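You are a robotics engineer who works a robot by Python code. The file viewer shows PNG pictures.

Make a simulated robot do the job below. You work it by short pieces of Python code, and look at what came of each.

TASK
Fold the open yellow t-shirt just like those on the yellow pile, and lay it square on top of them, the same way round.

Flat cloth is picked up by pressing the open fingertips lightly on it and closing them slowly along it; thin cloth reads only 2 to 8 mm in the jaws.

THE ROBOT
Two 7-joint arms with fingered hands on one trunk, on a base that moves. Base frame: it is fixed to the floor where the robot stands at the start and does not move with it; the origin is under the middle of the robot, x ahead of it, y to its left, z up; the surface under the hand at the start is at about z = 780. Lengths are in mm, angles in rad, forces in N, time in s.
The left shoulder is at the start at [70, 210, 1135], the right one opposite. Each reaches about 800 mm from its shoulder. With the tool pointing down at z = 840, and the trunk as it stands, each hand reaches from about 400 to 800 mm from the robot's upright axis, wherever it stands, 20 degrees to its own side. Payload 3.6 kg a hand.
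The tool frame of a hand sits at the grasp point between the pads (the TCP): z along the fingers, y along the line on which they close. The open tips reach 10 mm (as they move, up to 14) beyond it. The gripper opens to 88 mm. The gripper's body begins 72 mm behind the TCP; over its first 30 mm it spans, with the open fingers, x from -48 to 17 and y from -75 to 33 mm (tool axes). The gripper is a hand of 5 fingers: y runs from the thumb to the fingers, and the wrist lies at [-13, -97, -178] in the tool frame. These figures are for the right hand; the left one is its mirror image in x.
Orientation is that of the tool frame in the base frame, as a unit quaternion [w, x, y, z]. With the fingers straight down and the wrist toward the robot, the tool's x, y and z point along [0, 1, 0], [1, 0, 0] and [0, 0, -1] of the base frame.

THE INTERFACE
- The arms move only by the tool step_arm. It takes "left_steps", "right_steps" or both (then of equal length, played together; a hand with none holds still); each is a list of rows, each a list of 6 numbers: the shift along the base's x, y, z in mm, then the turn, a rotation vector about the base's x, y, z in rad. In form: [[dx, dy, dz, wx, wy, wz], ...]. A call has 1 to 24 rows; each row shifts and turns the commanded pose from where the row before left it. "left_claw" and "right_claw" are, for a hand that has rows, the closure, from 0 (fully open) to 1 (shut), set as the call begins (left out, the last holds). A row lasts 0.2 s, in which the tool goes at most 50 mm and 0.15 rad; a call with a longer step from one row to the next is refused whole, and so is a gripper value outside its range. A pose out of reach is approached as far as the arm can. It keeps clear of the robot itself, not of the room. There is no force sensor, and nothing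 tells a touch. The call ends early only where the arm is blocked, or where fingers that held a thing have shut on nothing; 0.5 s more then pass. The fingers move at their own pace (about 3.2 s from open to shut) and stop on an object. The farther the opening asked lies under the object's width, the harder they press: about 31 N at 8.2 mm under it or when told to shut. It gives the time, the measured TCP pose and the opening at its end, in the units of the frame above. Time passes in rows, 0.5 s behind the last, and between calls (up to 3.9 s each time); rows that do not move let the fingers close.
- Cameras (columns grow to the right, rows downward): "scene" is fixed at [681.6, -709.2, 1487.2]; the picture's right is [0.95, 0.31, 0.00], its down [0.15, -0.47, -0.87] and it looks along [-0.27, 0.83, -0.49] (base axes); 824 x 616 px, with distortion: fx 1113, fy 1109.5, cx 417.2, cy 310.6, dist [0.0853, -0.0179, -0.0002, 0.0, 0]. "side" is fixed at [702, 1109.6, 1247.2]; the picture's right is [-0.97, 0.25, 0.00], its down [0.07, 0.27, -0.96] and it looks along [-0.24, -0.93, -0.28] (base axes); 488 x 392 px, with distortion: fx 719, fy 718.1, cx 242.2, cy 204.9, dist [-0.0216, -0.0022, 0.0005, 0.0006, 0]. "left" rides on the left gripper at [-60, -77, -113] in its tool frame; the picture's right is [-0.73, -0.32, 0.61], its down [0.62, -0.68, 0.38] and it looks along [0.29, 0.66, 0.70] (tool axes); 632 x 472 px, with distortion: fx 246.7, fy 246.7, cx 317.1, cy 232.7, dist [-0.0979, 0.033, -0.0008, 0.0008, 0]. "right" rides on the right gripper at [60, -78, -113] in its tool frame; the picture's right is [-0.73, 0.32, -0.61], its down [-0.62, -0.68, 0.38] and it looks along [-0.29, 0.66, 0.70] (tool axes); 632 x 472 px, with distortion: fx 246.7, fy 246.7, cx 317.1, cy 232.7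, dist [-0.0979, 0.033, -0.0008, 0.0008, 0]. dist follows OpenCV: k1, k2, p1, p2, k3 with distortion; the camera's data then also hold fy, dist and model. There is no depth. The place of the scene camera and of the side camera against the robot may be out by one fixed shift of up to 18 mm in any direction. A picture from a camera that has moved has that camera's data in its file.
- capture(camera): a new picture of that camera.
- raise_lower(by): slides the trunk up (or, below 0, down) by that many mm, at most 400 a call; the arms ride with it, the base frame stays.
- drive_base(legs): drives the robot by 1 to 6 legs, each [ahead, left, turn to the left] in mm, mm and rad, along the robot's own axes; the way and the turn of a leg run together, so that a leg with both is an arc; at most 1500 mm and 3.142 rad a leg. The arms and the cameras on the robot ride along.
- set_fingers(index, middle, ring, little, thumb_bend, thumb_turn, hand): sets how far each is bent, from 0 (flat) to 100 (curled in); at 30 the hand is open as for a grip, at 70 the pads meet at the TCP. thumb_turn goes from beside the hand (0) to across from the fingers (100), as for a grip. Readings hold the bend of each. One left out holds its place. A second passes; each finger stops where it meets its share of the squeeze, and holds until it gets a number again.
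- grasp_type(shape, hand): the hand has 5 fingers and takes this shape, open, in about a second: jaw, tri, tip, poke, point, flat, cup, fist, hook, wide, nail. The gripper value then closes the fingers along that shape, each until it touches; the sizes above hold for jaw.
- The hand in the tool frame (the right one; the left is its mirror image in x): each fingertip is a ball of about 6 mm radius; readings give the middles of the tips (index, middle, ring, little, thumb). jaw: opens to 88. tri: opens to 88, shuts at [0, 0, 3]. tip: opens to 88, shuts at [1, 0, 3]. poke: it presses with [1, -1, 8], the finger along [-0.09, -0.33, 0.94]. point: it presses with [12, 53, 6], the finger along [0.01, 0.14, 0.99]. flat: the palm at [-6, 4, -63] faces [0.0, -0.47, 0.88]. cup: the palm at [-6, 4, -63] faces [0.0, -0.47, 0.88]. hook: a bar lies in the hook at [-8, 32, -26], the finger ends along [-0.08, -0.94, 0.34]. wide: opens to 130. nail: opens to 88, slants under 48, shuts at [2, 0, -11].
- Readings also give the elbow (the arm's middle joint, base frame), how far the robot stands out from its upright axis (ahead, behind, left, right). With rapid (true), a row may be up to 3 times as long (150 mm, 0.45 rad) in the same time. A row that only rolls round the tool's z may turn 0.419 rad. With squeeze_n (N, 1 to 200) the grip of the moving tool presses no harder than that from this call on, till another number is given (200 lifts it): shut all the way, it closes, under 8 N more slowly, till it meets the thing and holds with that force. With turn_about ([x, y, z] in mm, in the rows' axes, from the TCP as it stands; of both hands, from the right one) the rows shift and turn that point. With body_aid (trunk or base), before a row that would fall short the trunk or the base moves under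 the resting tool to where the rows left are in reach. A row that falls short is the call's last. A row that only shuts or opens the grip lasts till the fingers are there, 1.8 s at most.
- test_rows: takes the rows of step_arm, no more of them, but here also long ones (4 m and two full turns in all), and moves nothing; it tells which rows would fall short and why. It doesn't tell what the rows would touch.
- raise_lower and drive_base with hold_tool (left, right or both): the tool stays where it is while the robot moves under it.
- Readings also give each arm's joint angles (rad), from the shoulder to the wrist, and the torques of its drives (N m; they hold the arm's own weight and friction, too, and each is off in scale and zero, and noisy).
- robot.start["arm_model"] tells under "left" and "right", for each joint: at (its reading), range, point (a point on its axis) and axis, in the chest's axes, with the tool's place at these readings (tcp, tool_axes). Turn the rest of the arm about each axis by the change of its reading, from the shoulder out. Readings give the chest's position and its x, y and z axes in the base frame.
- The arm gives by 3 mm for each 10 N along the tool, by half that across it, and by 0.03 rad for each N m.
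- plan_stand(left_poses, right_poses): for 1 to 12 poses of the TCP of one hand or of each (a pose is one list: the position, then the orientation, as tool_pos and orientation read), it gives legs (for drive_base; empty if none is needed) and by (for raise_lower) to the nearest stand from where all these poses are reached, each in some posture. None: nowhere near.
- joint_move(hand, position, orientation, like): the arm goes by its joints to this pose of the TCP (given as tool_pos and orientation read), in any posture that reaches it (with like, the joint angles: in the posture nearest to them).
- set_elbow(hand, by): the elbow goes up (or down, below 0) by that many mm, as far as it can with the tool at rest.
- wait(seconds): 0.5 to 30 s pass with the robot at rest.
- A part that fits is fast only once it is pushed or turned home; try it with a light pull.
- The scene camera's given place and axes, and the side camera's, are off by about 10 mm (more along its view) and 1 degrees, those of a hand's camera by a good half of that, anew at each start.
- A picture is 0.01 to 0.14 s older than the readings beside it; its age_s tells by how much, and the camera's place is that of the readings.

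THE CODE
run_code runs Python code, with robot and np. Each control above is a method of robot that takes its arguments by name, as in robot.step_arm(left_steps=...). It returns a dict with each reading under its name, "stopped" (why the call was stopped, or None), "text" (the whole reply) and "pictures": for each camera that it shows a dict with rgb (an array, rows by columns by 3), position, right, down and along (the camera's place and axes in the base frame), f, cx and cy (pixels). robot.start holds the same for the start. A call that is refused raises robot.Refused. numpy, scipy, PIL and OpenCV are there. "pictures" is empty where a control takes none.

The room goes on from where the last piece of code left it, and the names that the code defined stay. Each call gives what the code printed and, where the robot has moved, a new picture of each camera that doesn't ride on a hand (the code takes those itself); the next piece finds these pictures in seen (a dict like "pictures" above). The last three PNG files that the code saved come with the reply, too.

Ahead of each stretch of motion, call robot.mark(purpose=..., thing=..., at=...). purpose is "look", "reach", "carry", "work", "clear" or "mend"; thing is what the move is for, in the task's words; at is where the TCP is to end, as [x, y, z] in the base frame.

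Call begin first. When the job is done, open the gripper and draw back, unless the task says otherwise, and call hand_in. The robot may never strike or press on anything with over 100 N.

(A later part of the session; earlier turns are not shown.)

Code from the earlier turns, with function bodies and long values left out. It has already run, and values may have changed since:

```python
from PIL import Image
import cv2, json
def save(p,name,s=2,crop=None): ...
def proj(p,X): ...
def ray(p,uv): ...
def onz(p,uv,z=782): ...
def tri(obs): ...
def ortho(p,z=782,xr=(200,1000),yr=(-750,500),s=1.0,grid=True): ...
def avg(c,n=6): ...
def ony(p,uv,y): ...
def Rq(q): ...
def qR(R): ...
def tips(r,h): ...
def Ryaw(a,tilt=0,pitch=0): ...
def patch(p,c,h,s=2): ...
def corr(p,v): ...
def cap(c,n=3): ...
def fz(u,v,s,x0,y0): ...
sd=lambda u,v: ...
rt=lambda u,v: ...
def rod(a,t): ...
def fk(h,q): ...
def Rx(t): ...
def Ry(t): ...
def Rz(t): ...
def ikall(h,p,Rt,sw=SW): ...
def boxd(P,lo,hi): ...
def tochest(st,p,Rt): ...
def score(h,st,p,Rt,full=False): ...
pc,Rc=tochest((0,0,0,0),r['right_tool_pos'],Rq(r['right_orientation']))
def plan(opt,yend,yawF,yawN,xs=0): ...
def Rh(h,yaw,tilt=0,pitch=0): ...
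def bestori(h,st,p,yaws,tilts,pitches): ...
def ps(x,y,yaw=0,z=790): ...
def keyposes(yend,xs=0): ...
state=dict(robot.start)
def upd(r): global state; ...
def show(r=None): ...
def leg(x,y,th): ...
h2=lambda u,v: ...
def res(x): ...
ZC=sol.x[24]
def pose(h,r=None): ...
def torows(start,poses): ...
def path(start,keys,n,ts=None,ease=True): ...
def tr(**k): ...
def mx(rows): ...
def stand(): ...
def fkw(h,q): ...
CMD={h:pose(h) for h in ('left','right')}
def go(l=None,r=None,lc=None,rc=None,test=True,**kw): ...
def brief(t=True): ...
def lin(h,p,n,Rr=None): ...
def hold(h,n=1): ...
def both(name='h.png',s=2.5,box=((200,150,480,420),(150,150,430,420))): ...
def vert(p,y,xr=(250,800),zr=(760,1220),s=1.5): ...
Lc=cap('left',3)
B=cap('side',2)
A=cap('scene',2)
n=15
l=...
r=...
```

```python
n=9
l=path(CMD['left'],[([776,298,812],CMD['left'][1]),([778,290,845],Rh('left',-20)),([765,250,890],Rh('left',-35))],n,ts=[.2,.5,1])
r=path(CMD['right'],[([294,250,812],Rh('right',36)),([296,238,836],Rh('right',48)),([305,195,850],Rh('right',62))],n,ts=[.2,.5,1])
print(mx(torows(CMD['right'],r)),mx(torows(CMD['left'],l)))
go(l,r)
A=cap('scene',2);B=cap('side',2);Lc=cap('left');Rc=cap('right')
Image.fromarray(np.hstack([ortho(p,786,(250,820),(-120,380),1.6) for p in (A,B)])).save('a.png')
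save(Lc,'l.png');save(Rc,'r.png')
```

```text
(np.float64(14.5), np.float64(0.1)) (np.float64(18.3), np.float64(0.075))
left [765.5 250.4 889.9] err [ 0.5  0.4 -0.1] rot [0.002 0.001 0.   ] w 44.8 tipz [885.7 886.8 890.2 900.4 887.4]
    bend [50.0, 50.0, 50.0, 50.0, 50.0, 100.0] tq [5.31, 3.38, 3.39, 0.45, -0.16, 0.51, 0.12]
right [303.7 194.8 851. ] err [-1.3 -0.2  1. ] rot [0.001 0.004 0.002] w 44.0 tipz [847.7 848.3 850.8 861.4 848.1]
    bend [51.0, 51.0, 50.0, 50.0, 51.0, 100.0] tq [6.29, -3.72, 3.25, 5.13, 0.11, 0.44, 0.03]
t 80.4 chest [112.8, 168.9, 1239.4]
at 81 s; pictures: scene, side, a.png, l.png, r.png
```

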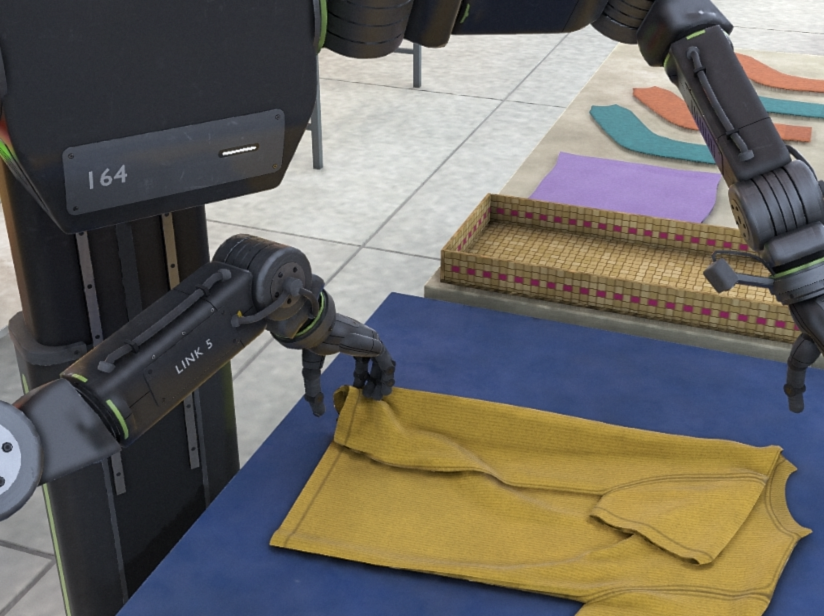

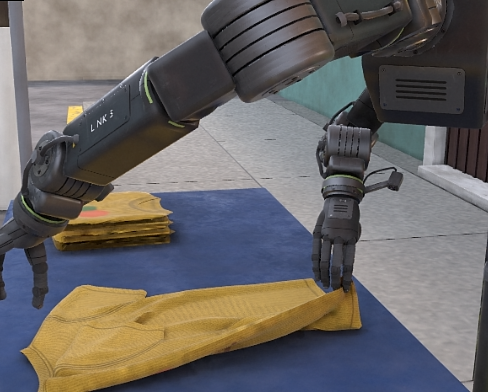

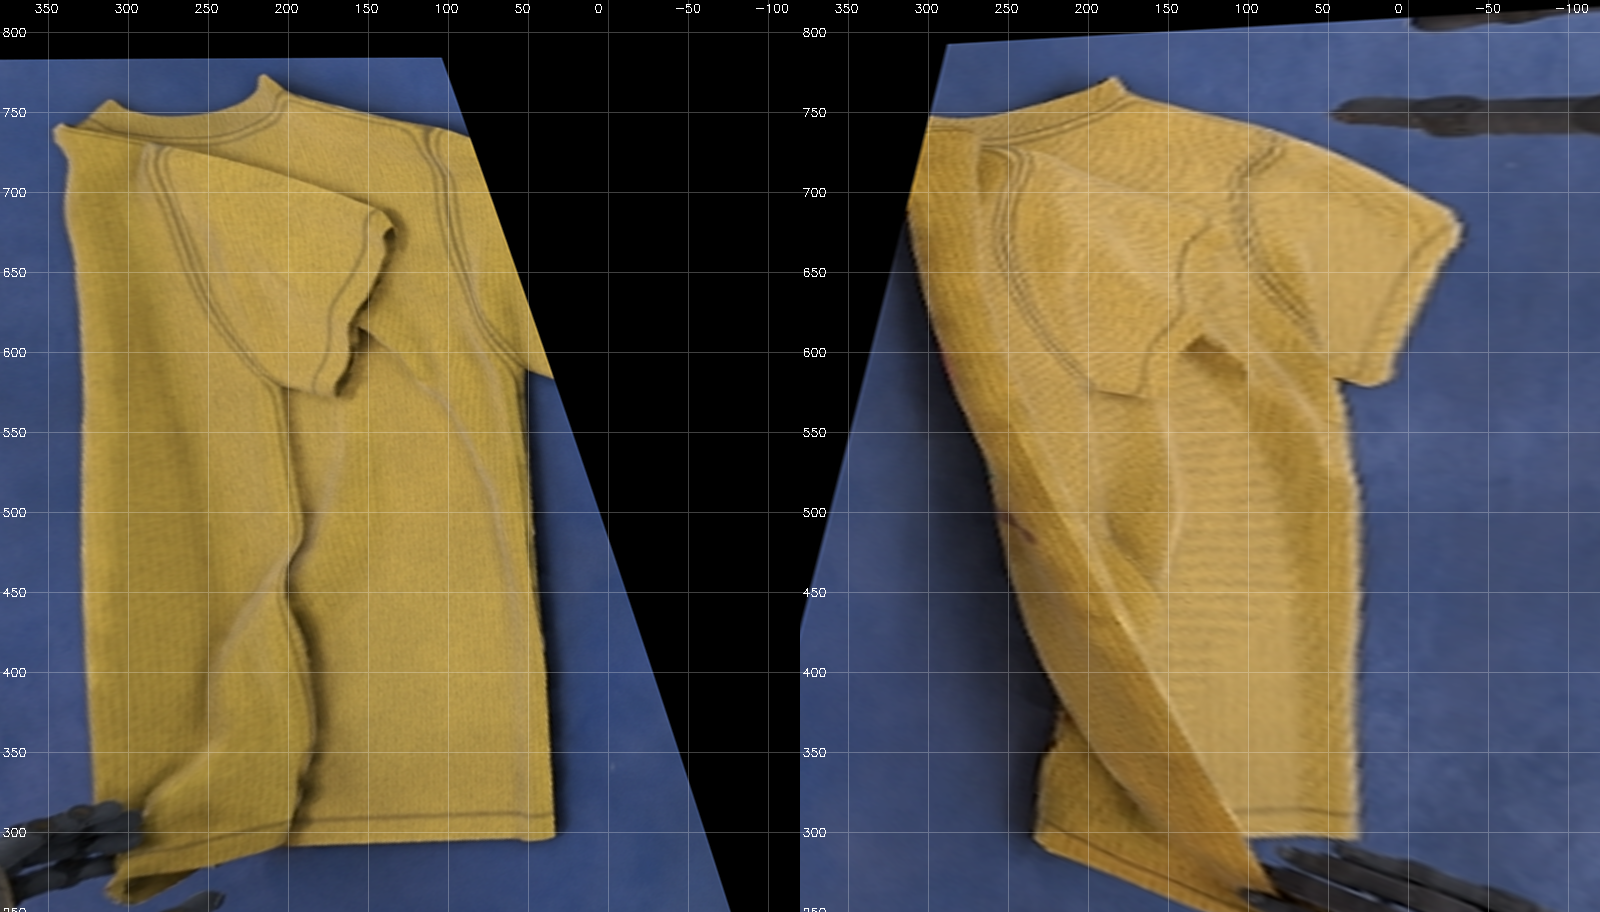

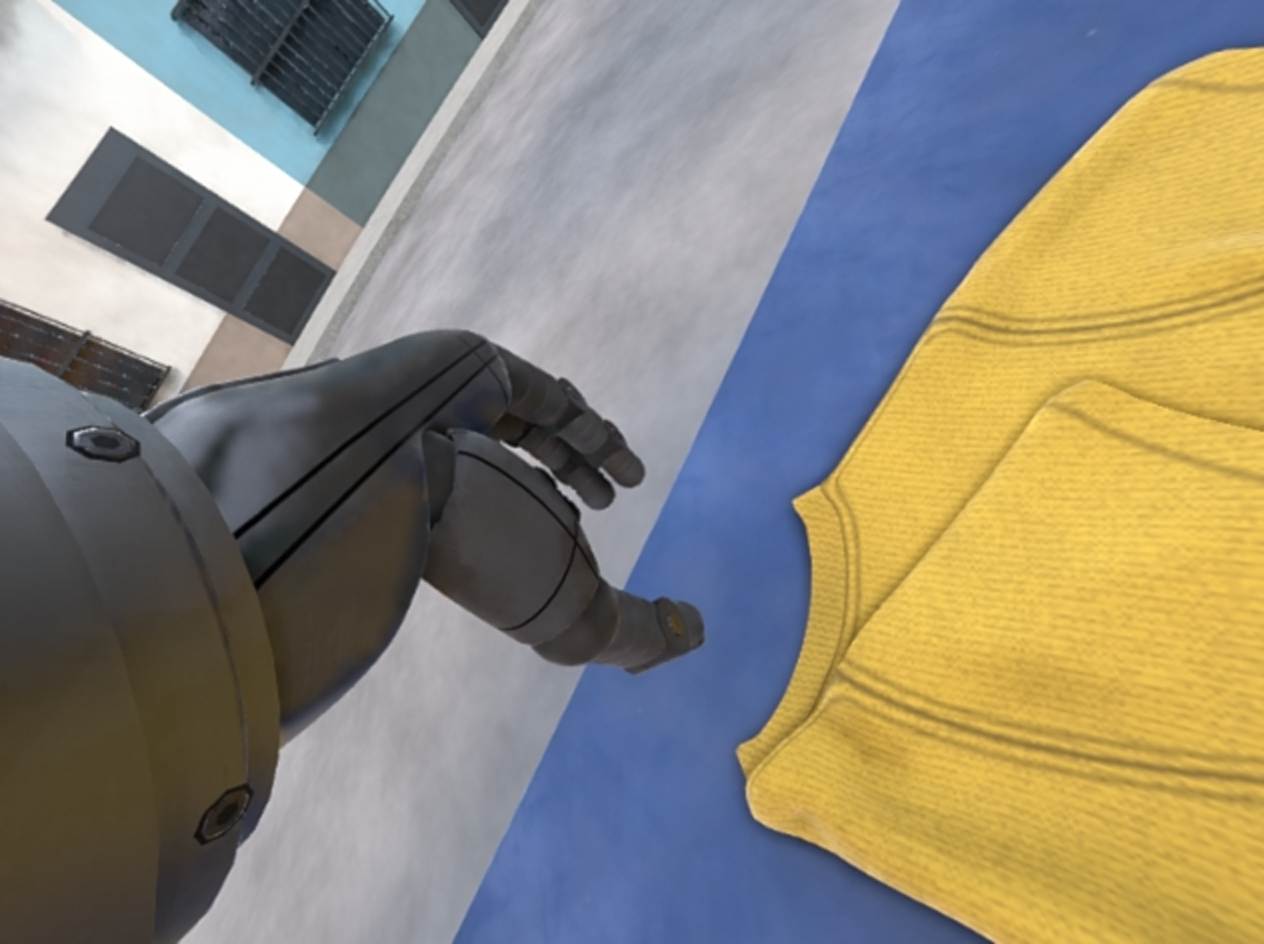

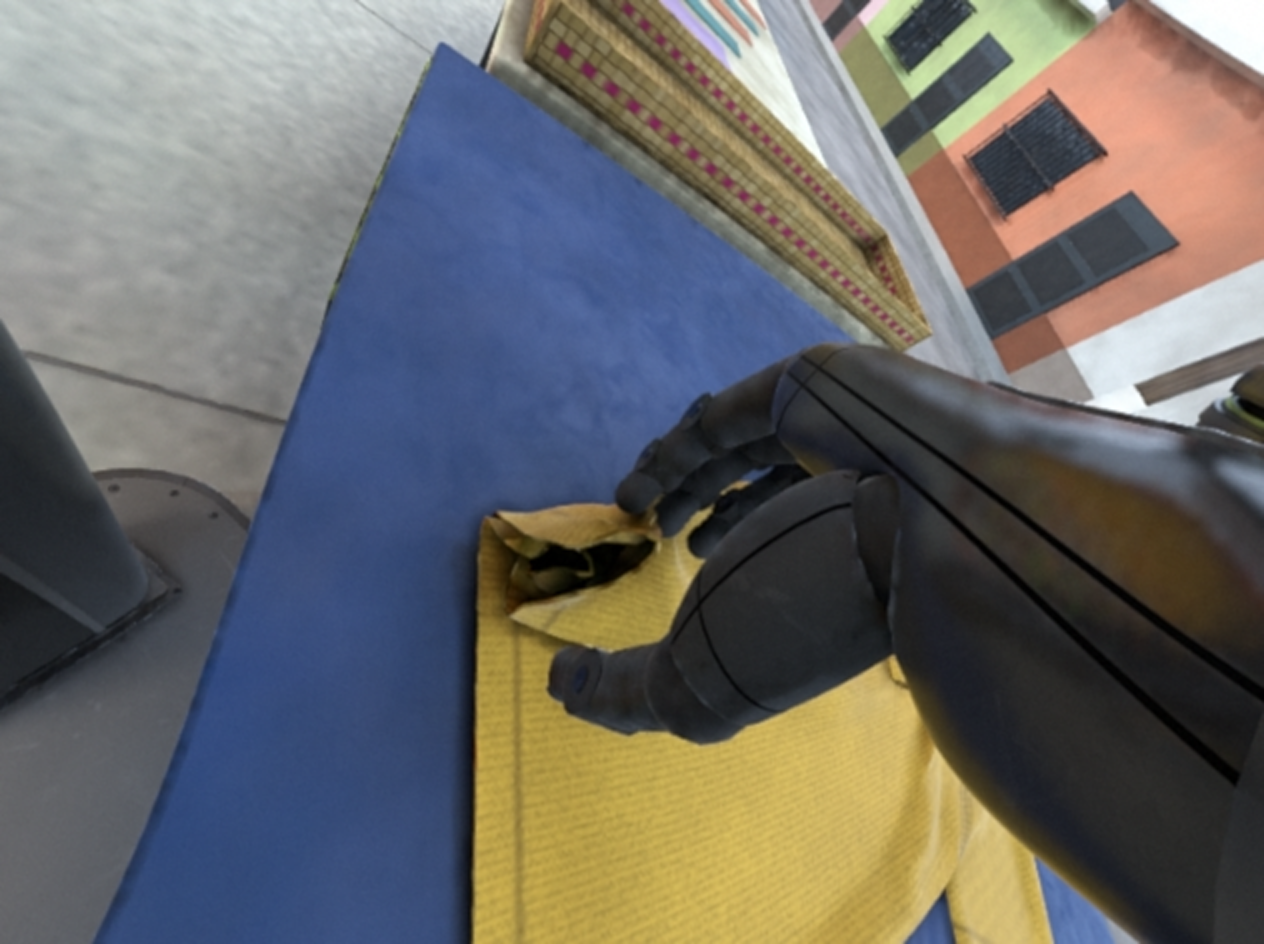

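```python
robot.mark(purpose='mend',thing='open yellow t-shirt',at=[297,258,803])
r=path(CMD['right'],[([300,232,826],Rh('right',62)),([297,258,803],Rh('right',62,3))],8)
go(None,r)
both()
A=cap('scene',2);Image.fromarray(ortho(A,786,(250,820),(-20,380),1.8)).save('a.png')
```

```text
left [765.3 249.9 889.7] err [ 0.3 -0.1 -0.3] rot [0.002 0.001 0.   ] w 44.8 tipz [885.5 886.6 890.  900.2 887.2]
    bend [50.0, 50.0, 50.0, 50.0, 50.0, 100.0] tq [5.51, 3.69, 3.34, 0.34, -0.05, 0.58, 0.09]
right [295.7 258.  804. ] err [-1.3  0.   1. ] rot [ 0.002  0.004 -0.   ] w 44.0 tipz [800.4 800.2 805.  816.3 801.1]
    bend [50.0, 50.0, 50.0, 50.0, 51.0, 100.0] tq [3.92, -4.73, 2.22, 6.1, 0.03, 0.6, 0.06]
t 83.5 chest [112.8, 169.1, 1239.4]
at 84 s; pictures: scene, side, h.png, a.png
```

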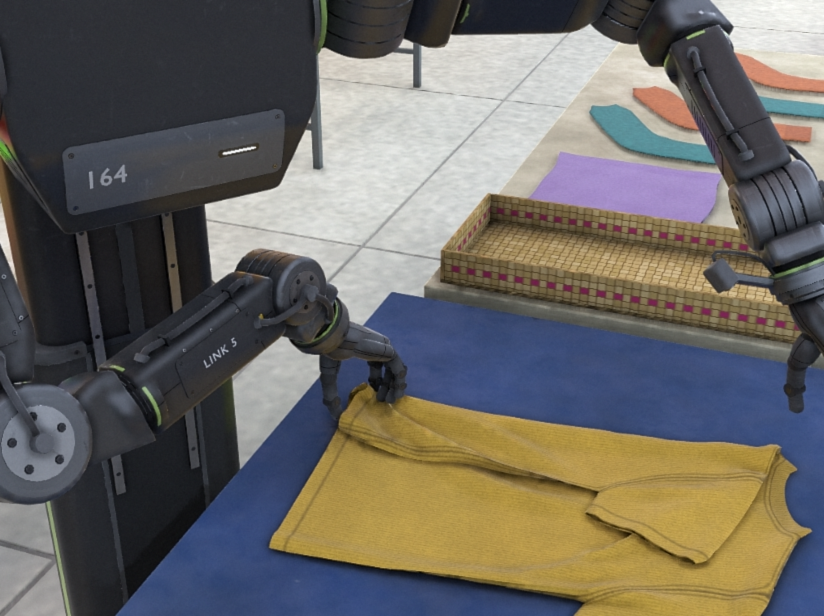

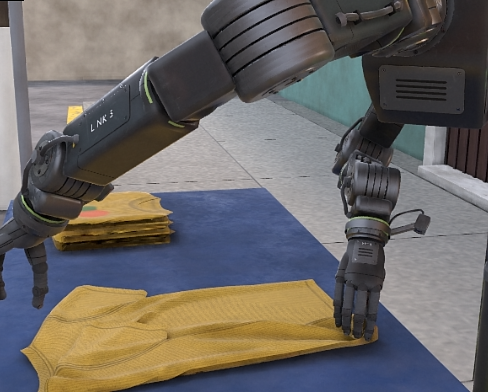

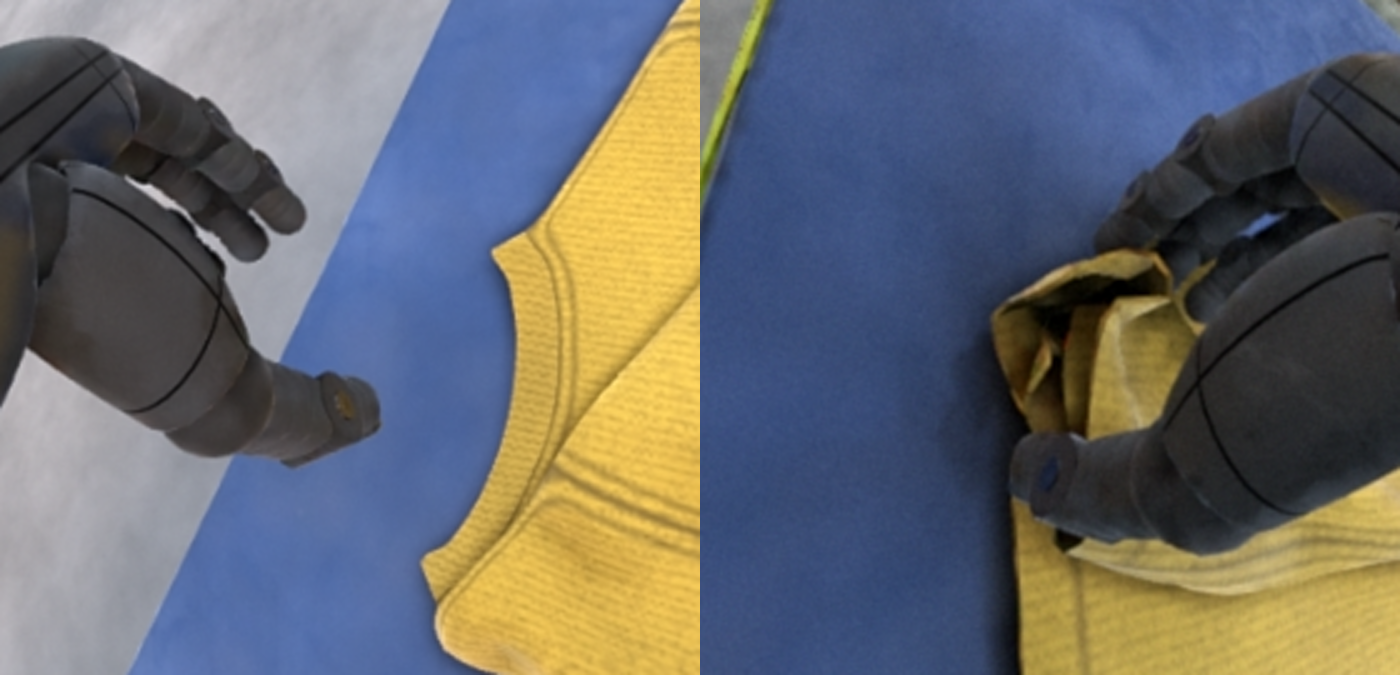

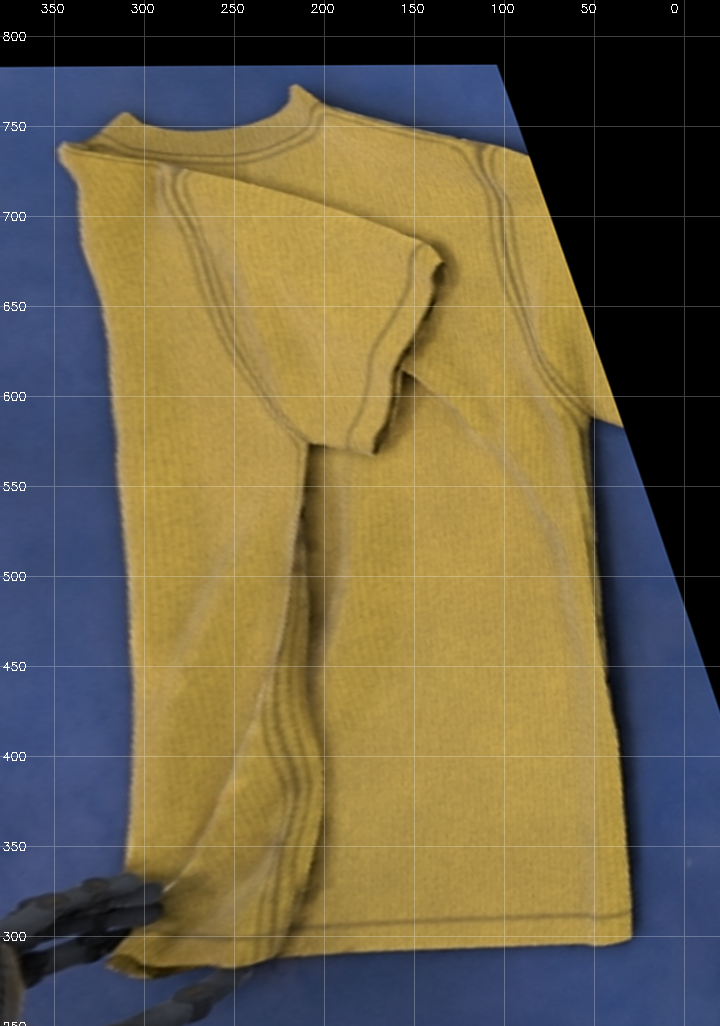

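```python
upd(robot.set_fingers(hand='right',middle=15,thumb_bend=35));brief()
both('a.png')
go(None,path(CMD['right'],[([295,264,812],CMD['right'][1]),([296,258,832],Rh('right',62,2))],4))
both('b.png')
```

```text
left [765.2 250.  889.7] err [ 0.2  0.  -0.3] rot [0.002 0.001 0.   ] w 44.8 tipz [885.5 886.6 890.  900.2 887.2]
    bend [50.0, 50.0, 50.0, 50.0, 50.0, 100.0] tq [5.63, 3.83, 3.33, 0.4, -0.09, 0.55, 0.1]
right [295.6 258.  804. ] err [-1.4  0.   1. ] rot [ 0.004  0.006 -0.   ] w 57.5 tipz [800.5 806.2 805.  816.2 801. ]
    bend [50.0, 15.0, 50.0, 50.0, 33.0, 100.0] tq [4.53, -5.57, 2.57, 5.95, -0.1, 0.46, -0.01]
t 85.0 chest [112.7, 169.2, 1239.4]
left [765.3 249.9 889.7] err [ 0.3 -0.1 -0.3] rot [0.002 0.001 0.   ] w 44.8 tipz [885.5 886.6 890.  900.2 887.2]
    bend [50.0, 50.0, 50.0, 50.0, 50.0, 100.0] tq [5.47, 4.06, 3.32, 0.46, -0.08, 0.57, 0.08]
right [294.9 258.  832.4] err [-1.1  0.   0.4] rot [-0.001  0.004 -0.   ] w 57.5 tipz [828.9 834.2 833.  844.1 829.5]
    bend [50.0, 15.0, 50.0, 50.0, 33.0, 100.0] tq [4.72, -5.54, 3.42, 5.57, 0.03, 0.46, 0.0]
t 86.3 chest [112.8, 169.1, 1239.4]
at 86 s; pictures: scene, side, a.png, b.png
```

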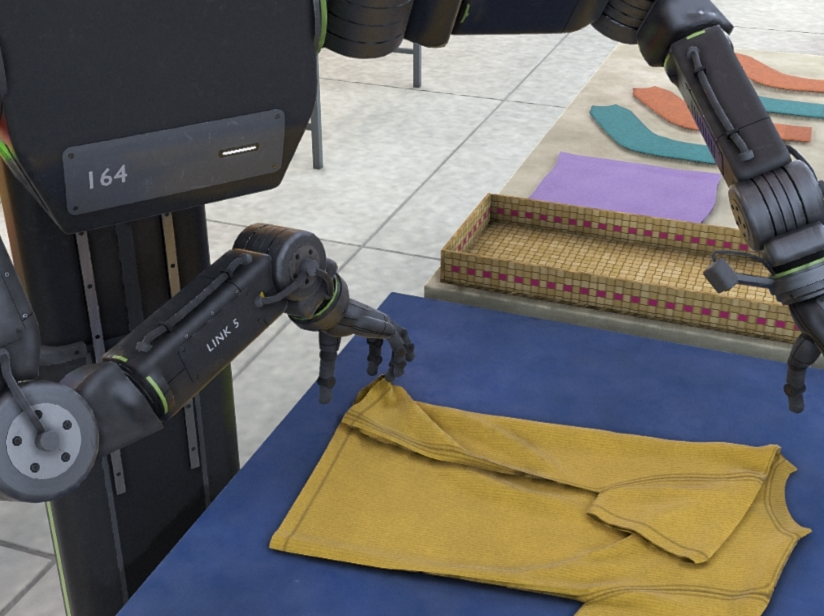

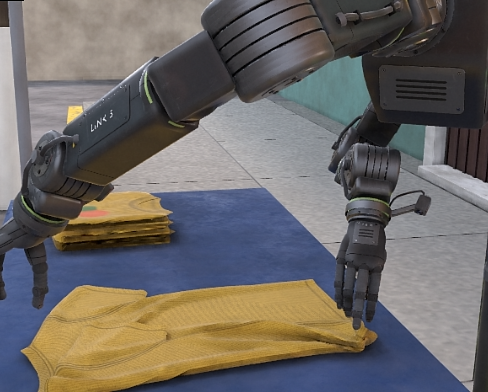

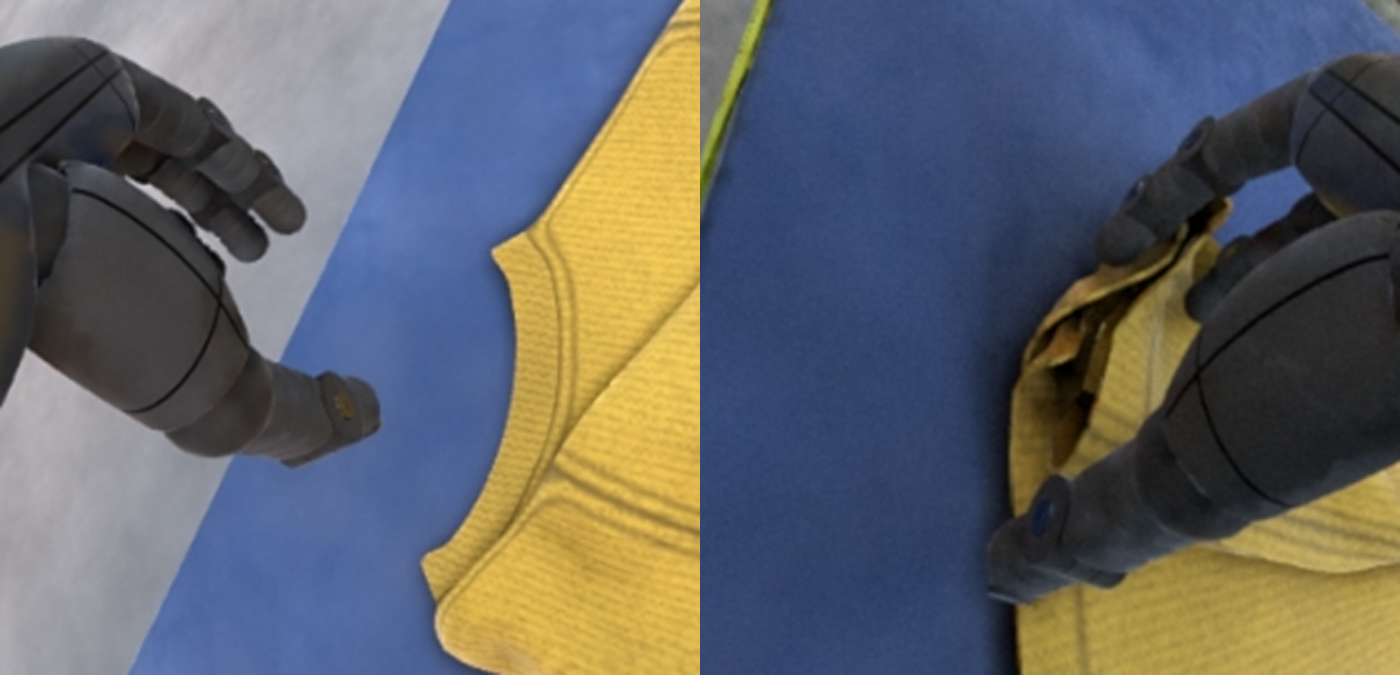

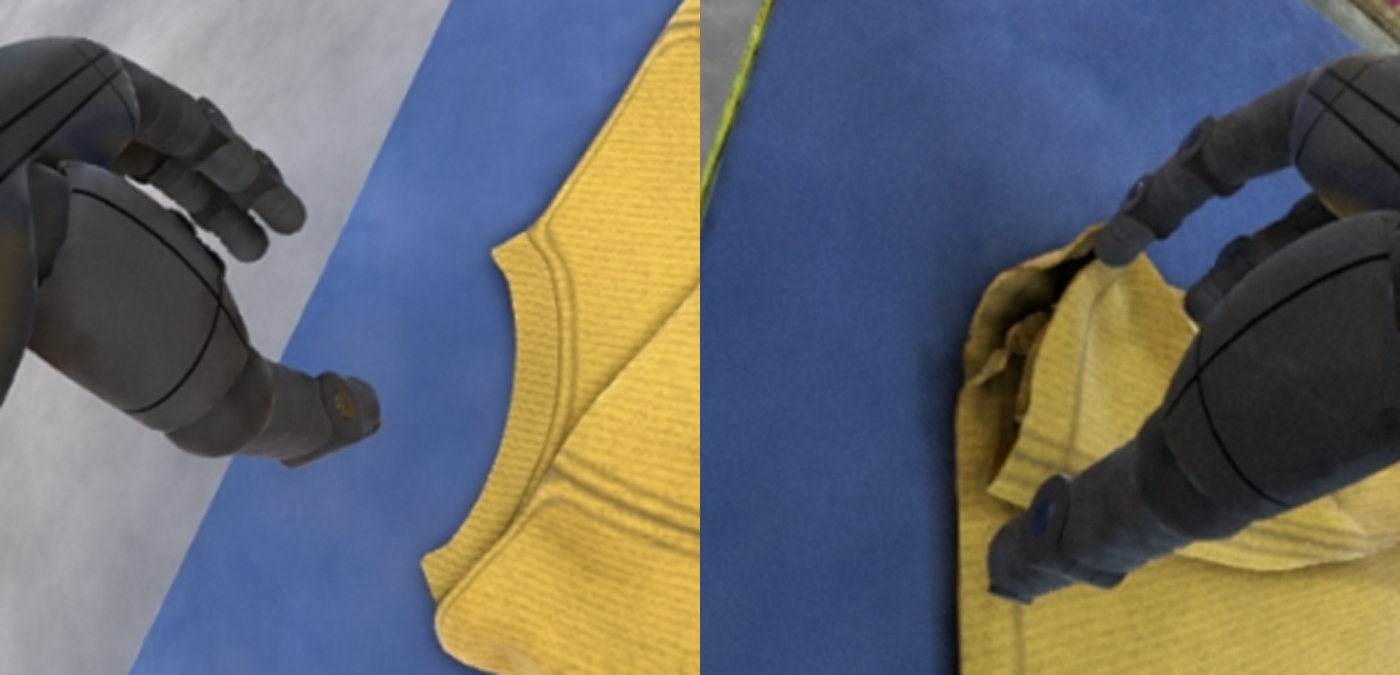

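```python
A=cap('scene',3);B=cap('side',3)
print(tips(state,'right').round())
def zoom(p,box,s,pts=None):
    im=cv2.resize(np.ascontiguousarray(p['rgb'][box[1]:box[3],box[0]:box[2]]),None,fx=s,fy=s,interpolation=cv2.INTER_CUBIC)
    im=((im/255.)**.75*255).astype(np.uint8)
    if pts is not None:
        for u in proj(p,pts): cv2.circle(im,tuple(((u-box[:2]+.5)*s-.5).round().astype(int)),3,(255,0,0),-1)
    return im
Image.fromarray(np.hstack([zoom(A,(310,320,470,460),5,tips(state,'right')),zoom(B,(310,290,390,360),10,tips(state,'right'))])).save('a.png')
```

```text
[[303. 285. 829.]
 [337. 317. 834.]
 [329. 272. 833.]
 [340. 268. 844.]
 [277. 217. 830.]]
at 86 s; pictures: a.png
```

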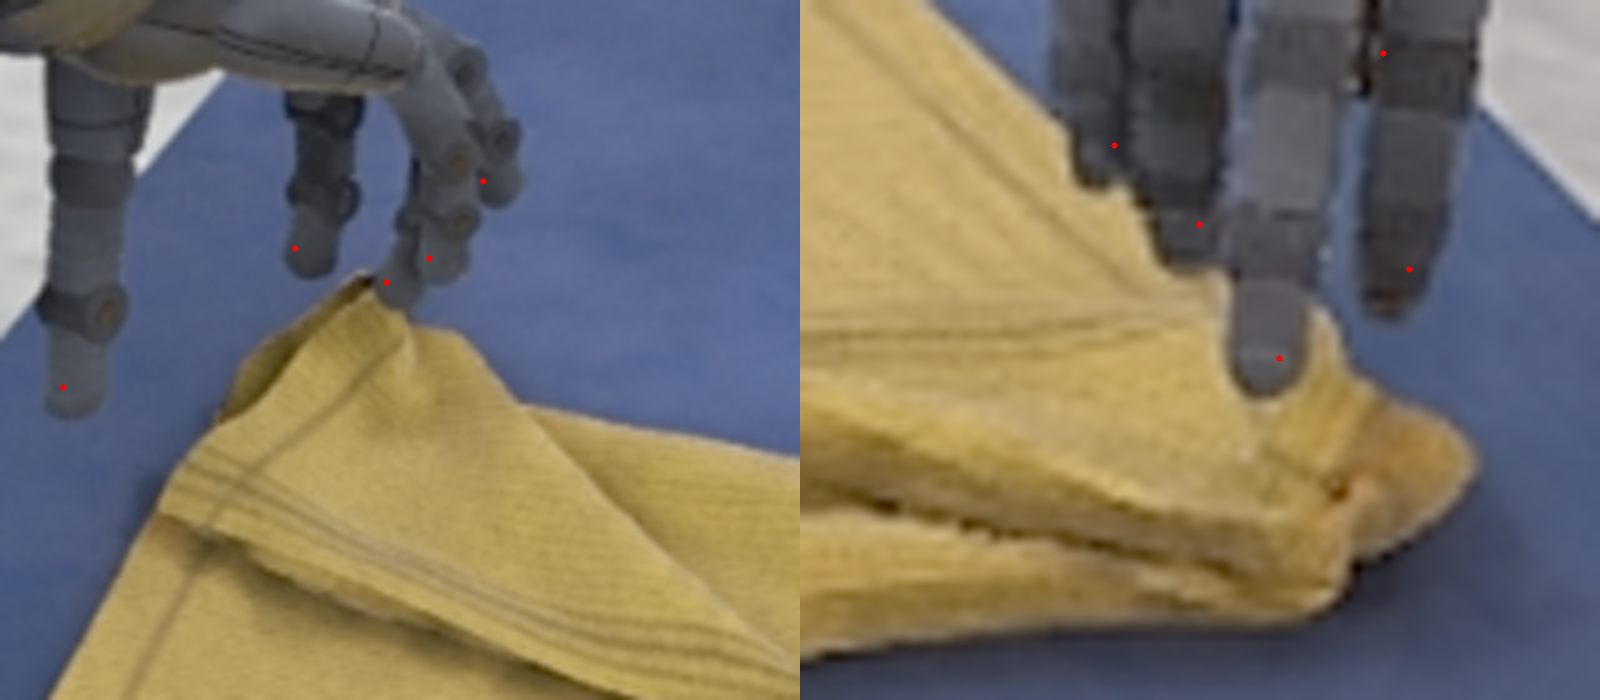

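```python
print('peak',tri([(A,(383,375)),(B,(361,321))]))
Lc=cap('left');Rc=cap('right')
Image.fromarray(np.hstack([ortho(p,785,(250,820),(-80,380),1.75) for p in (A,B)])).save('a.png')
Image.fromarray(np.hstack([ortho(p,785,(250,820),(-80,380),1.75) for p in (Lc,Rc)])).save('b.png')
```

```text
peak (array([318.8, 286.9, 824.1]), [1.0, 1.0])
at 86 s; pictures: a.png, b.png
```

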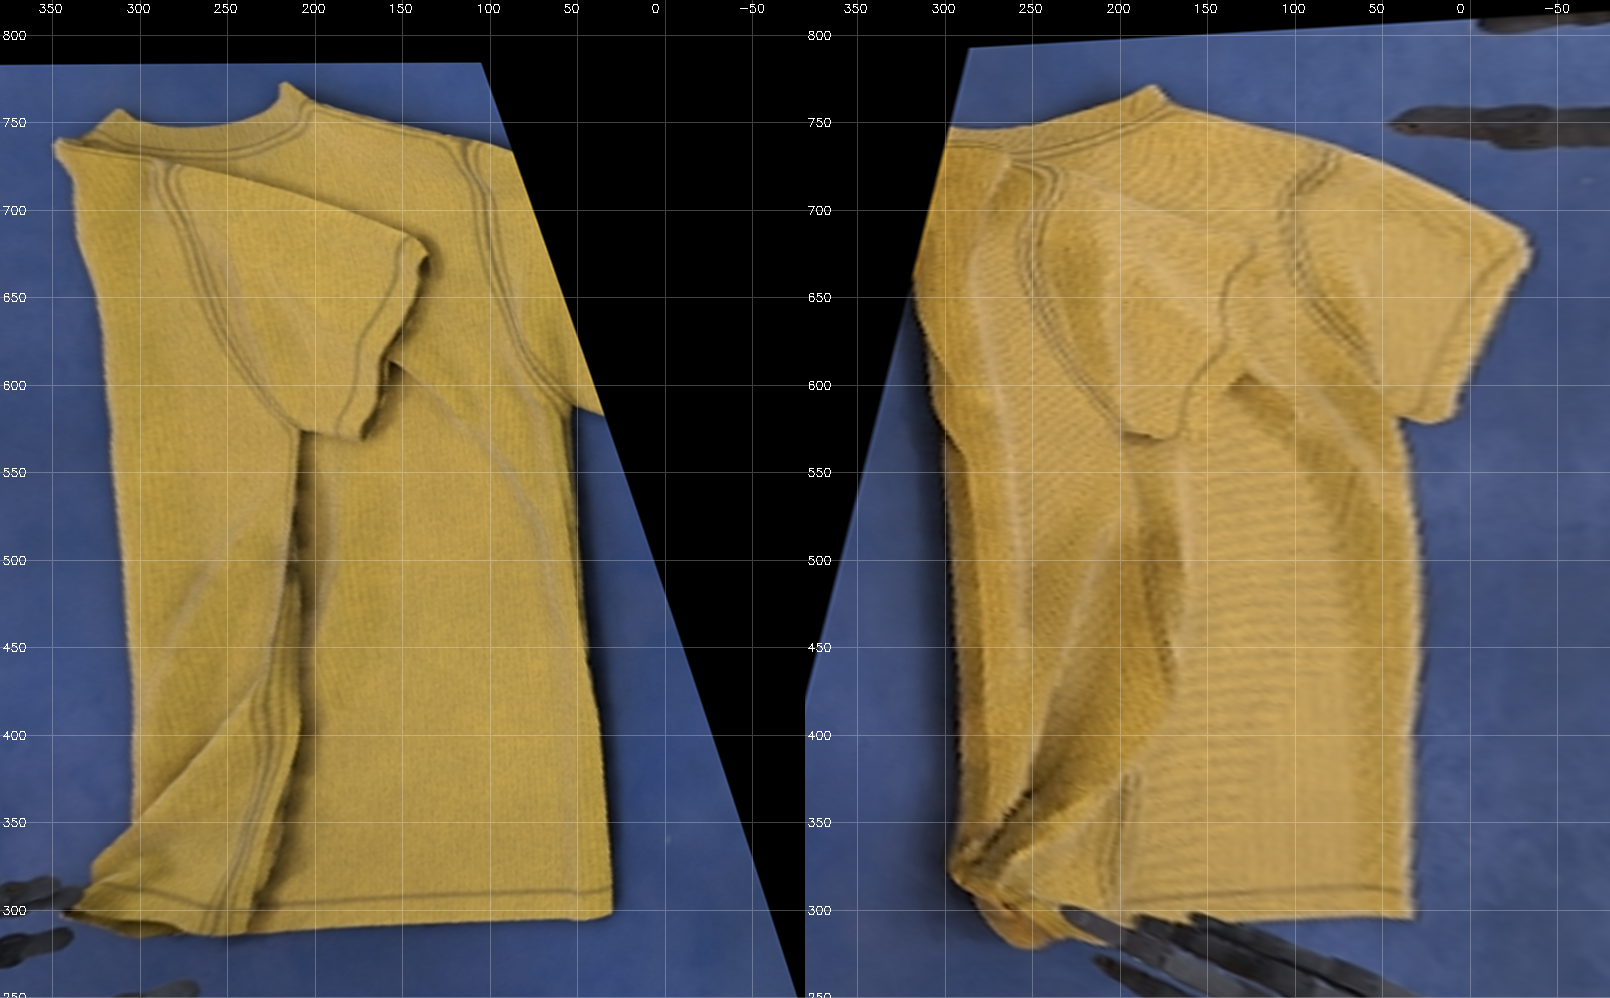

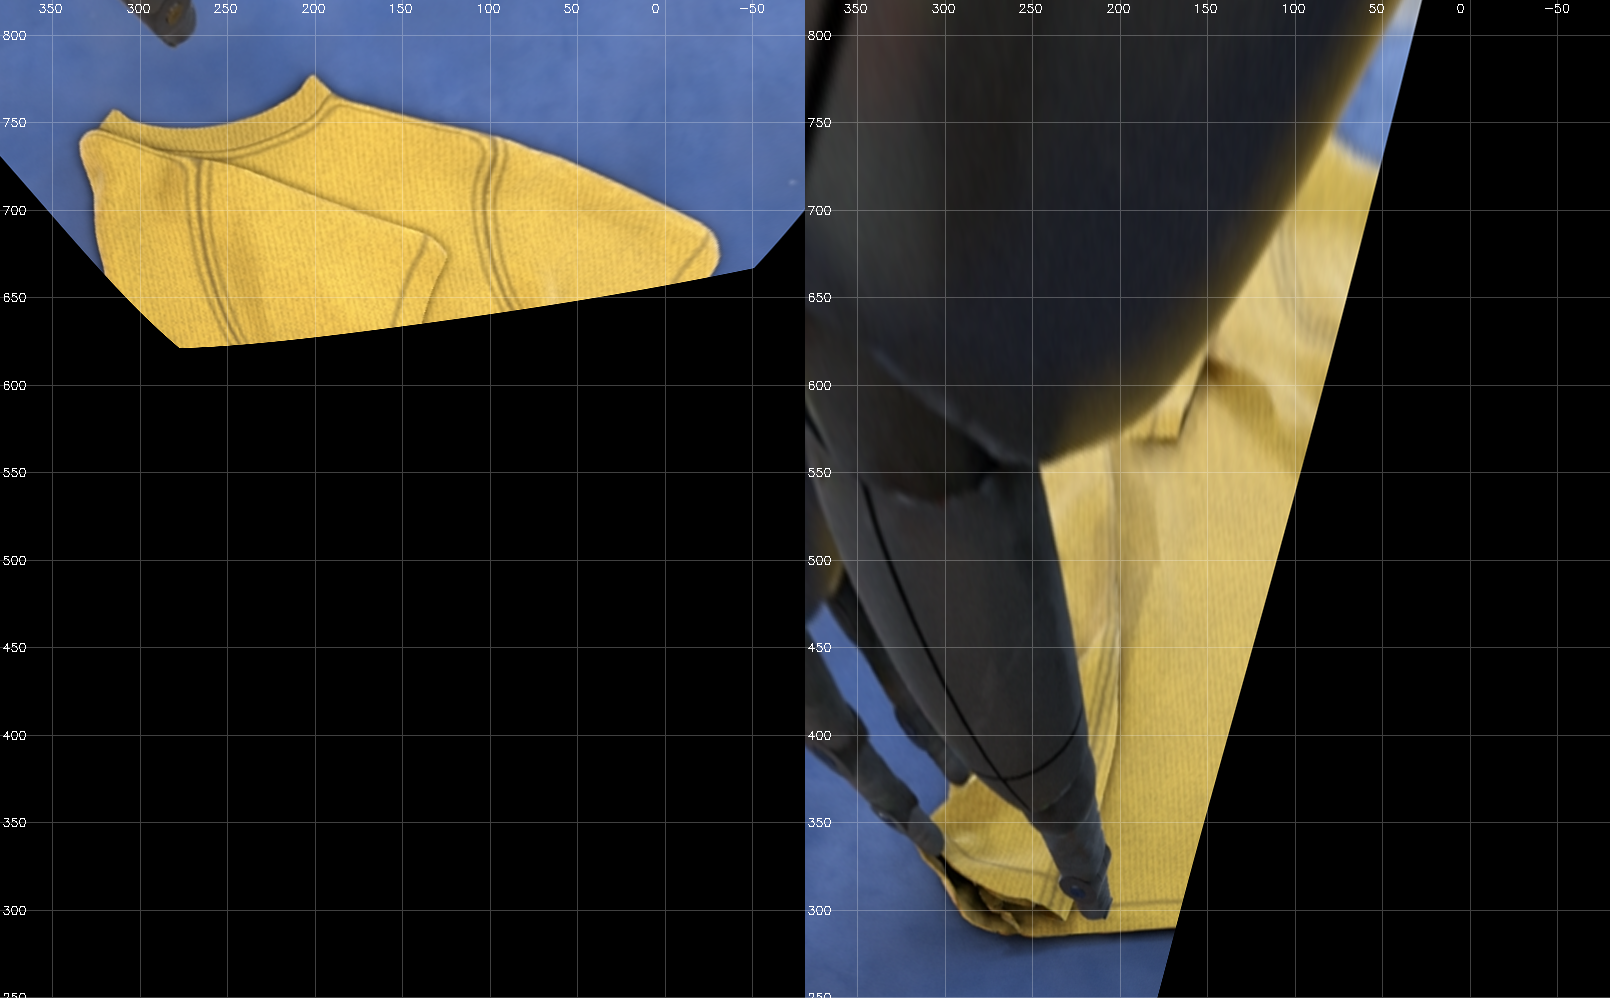

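```python
def chk(kl=None,kr=None):
    k={}
    if kl: k['left_steps']=torows(CMD['left'],kl)
    if kr: k['right_steps']=torows(CMD['right'],kr)
    t=robot.test_rows(**k)['text'];return ' | '.join(l[:170] for l in t.split('\n') if 'fingertips at' not in l)
for yaw,tilt,pit in ((75,8,25),(80,8,35),(85,15,35),(90,15,30)):
    kr=[([303,236,832],Rh('right',75,8)),([303,236,797],Rh('right',75,8)),([300,255,850],Rh('right',yaw,tilt,pit*.7)),([298,285,872],Rh('right',yaw,tilt,pit)),([296,320,842],Rh('right',yaw,tilt,pit)),([298,285,852],Rh('right',yaw,tilt,pit)),([303,246,802],Rh('right',75,8,5))]
    print(yaw,tilt,pit,[round(float(score('right',stand(),*k)),2) for k in kr],chk(None,kr))
kl=[([675,171,850],Rh('left',-110,8)),([675,171,790],Rh('left',-110,8)),([665,300,935],Rh('left',-110,8)),([657,372,885],Rh('left',-110,8)),([671,210,800],Rh('left',-110,8))]
print([round(float(score('left',stand(),*k)),2) for k in kl],chk(kl))
print('peak',tri([(A,(383,375)),(Rc,(310,241))]))
save(Rc,'a.png',5,(220,200,380,420))
```

```text
75 8 25 [0.1, 0.16, 0.23, 0.21, 0.15, 0.23, 0.18] every row is in reach
80 8 35 [0.1, 0.16, 0.29, 0.27, 0.18, 0.27, 0.18] every row is in reach
85 15 35 [0.1, 0.16, 0.29, 0.26, 0.17, 0.26, 0.18] every row is in reach
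90 15 30 [0.1, 0.16, 0.25, 0.21, 0.13, 0.22, 0.18] every row is in reach
[0.8, 0.85, 0.25, 0.18, 0.81] every row is in reach
peak (array([313.9, 299.3, 813.2]), [1.7, 1.7])
at 86 s; pictures: scene, side, a.png
```

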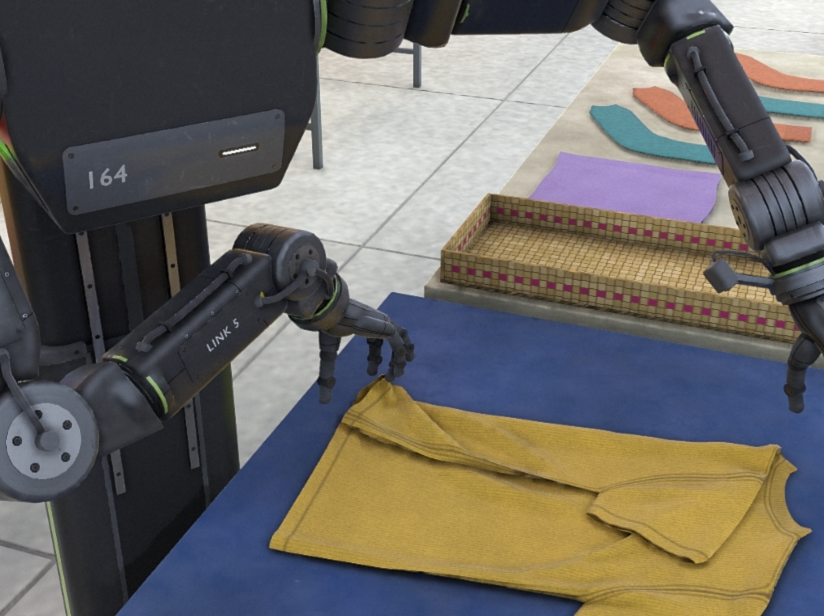

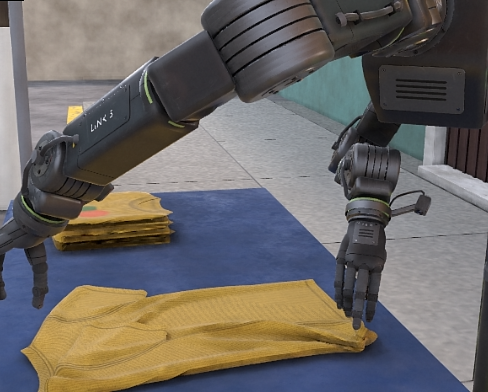

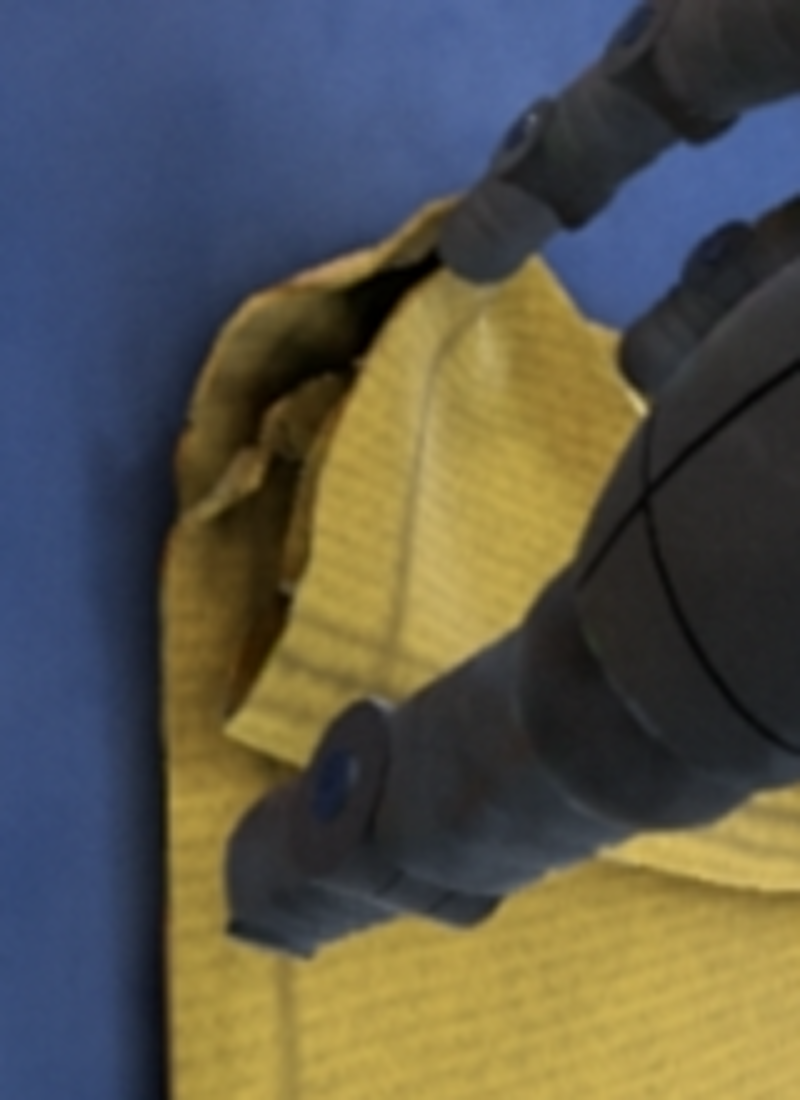

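```python
print('corner',tri([(A,(342,422.4)),(Rc,(265.6,346))]))
robot.mark(purpose='mend',thing='open yellow t-shirt',at=[675,171,791])
n=14
RLs=Rh('left',-110,8);RRs=Rh('right',78,8)
l=path(CMD['left'],[([684,180,840],Rh('left',-100,7)),([675,171,797],RLs)],n,ts=[.75,1])
r=path(CMD['right'],[([303,238,830],RRs),([305,237,797],RRs)],n,ts=[.55,1])
print(mx(torows(CMD['left'],l)))
go(l,r,.55,.5)
both()
```

```text
corner (array([292.1, 231.3, 790.8]), [0.1, 0.1])
(np.float64(16.0), np.float64(0.127))
left [675.  171.4 797.1] err [0.  0.4 0.1] rot [-0.    -0.001  0.003] w 39.2 tipz [793.5 795.1 800.5 811.7 795.3]
    bend [52.0, 52.0, 52.0, 52.0, 51.0, 100.0] tq [6.67, 4.18, 2.88, 0.45, 0.17, 0.21, 0.06]
right [303.8 237.  797.9] err [-1.2  0.   0.9] rot [0.003 0.006 0.001] w 44.0 tipz [794.  796.4 801.  813.2 795. ]
    bend [50.0, 50.0, 50.0, 50.0, 51.0, 100.0] tq [5.13, -4.15, 3.4, 4.7, 0.0, 0.62, -0.04]
t 89.4 chest [112.9, 168.6, 1239.8]
at 89 s; pictures: scene, side, h.png
```

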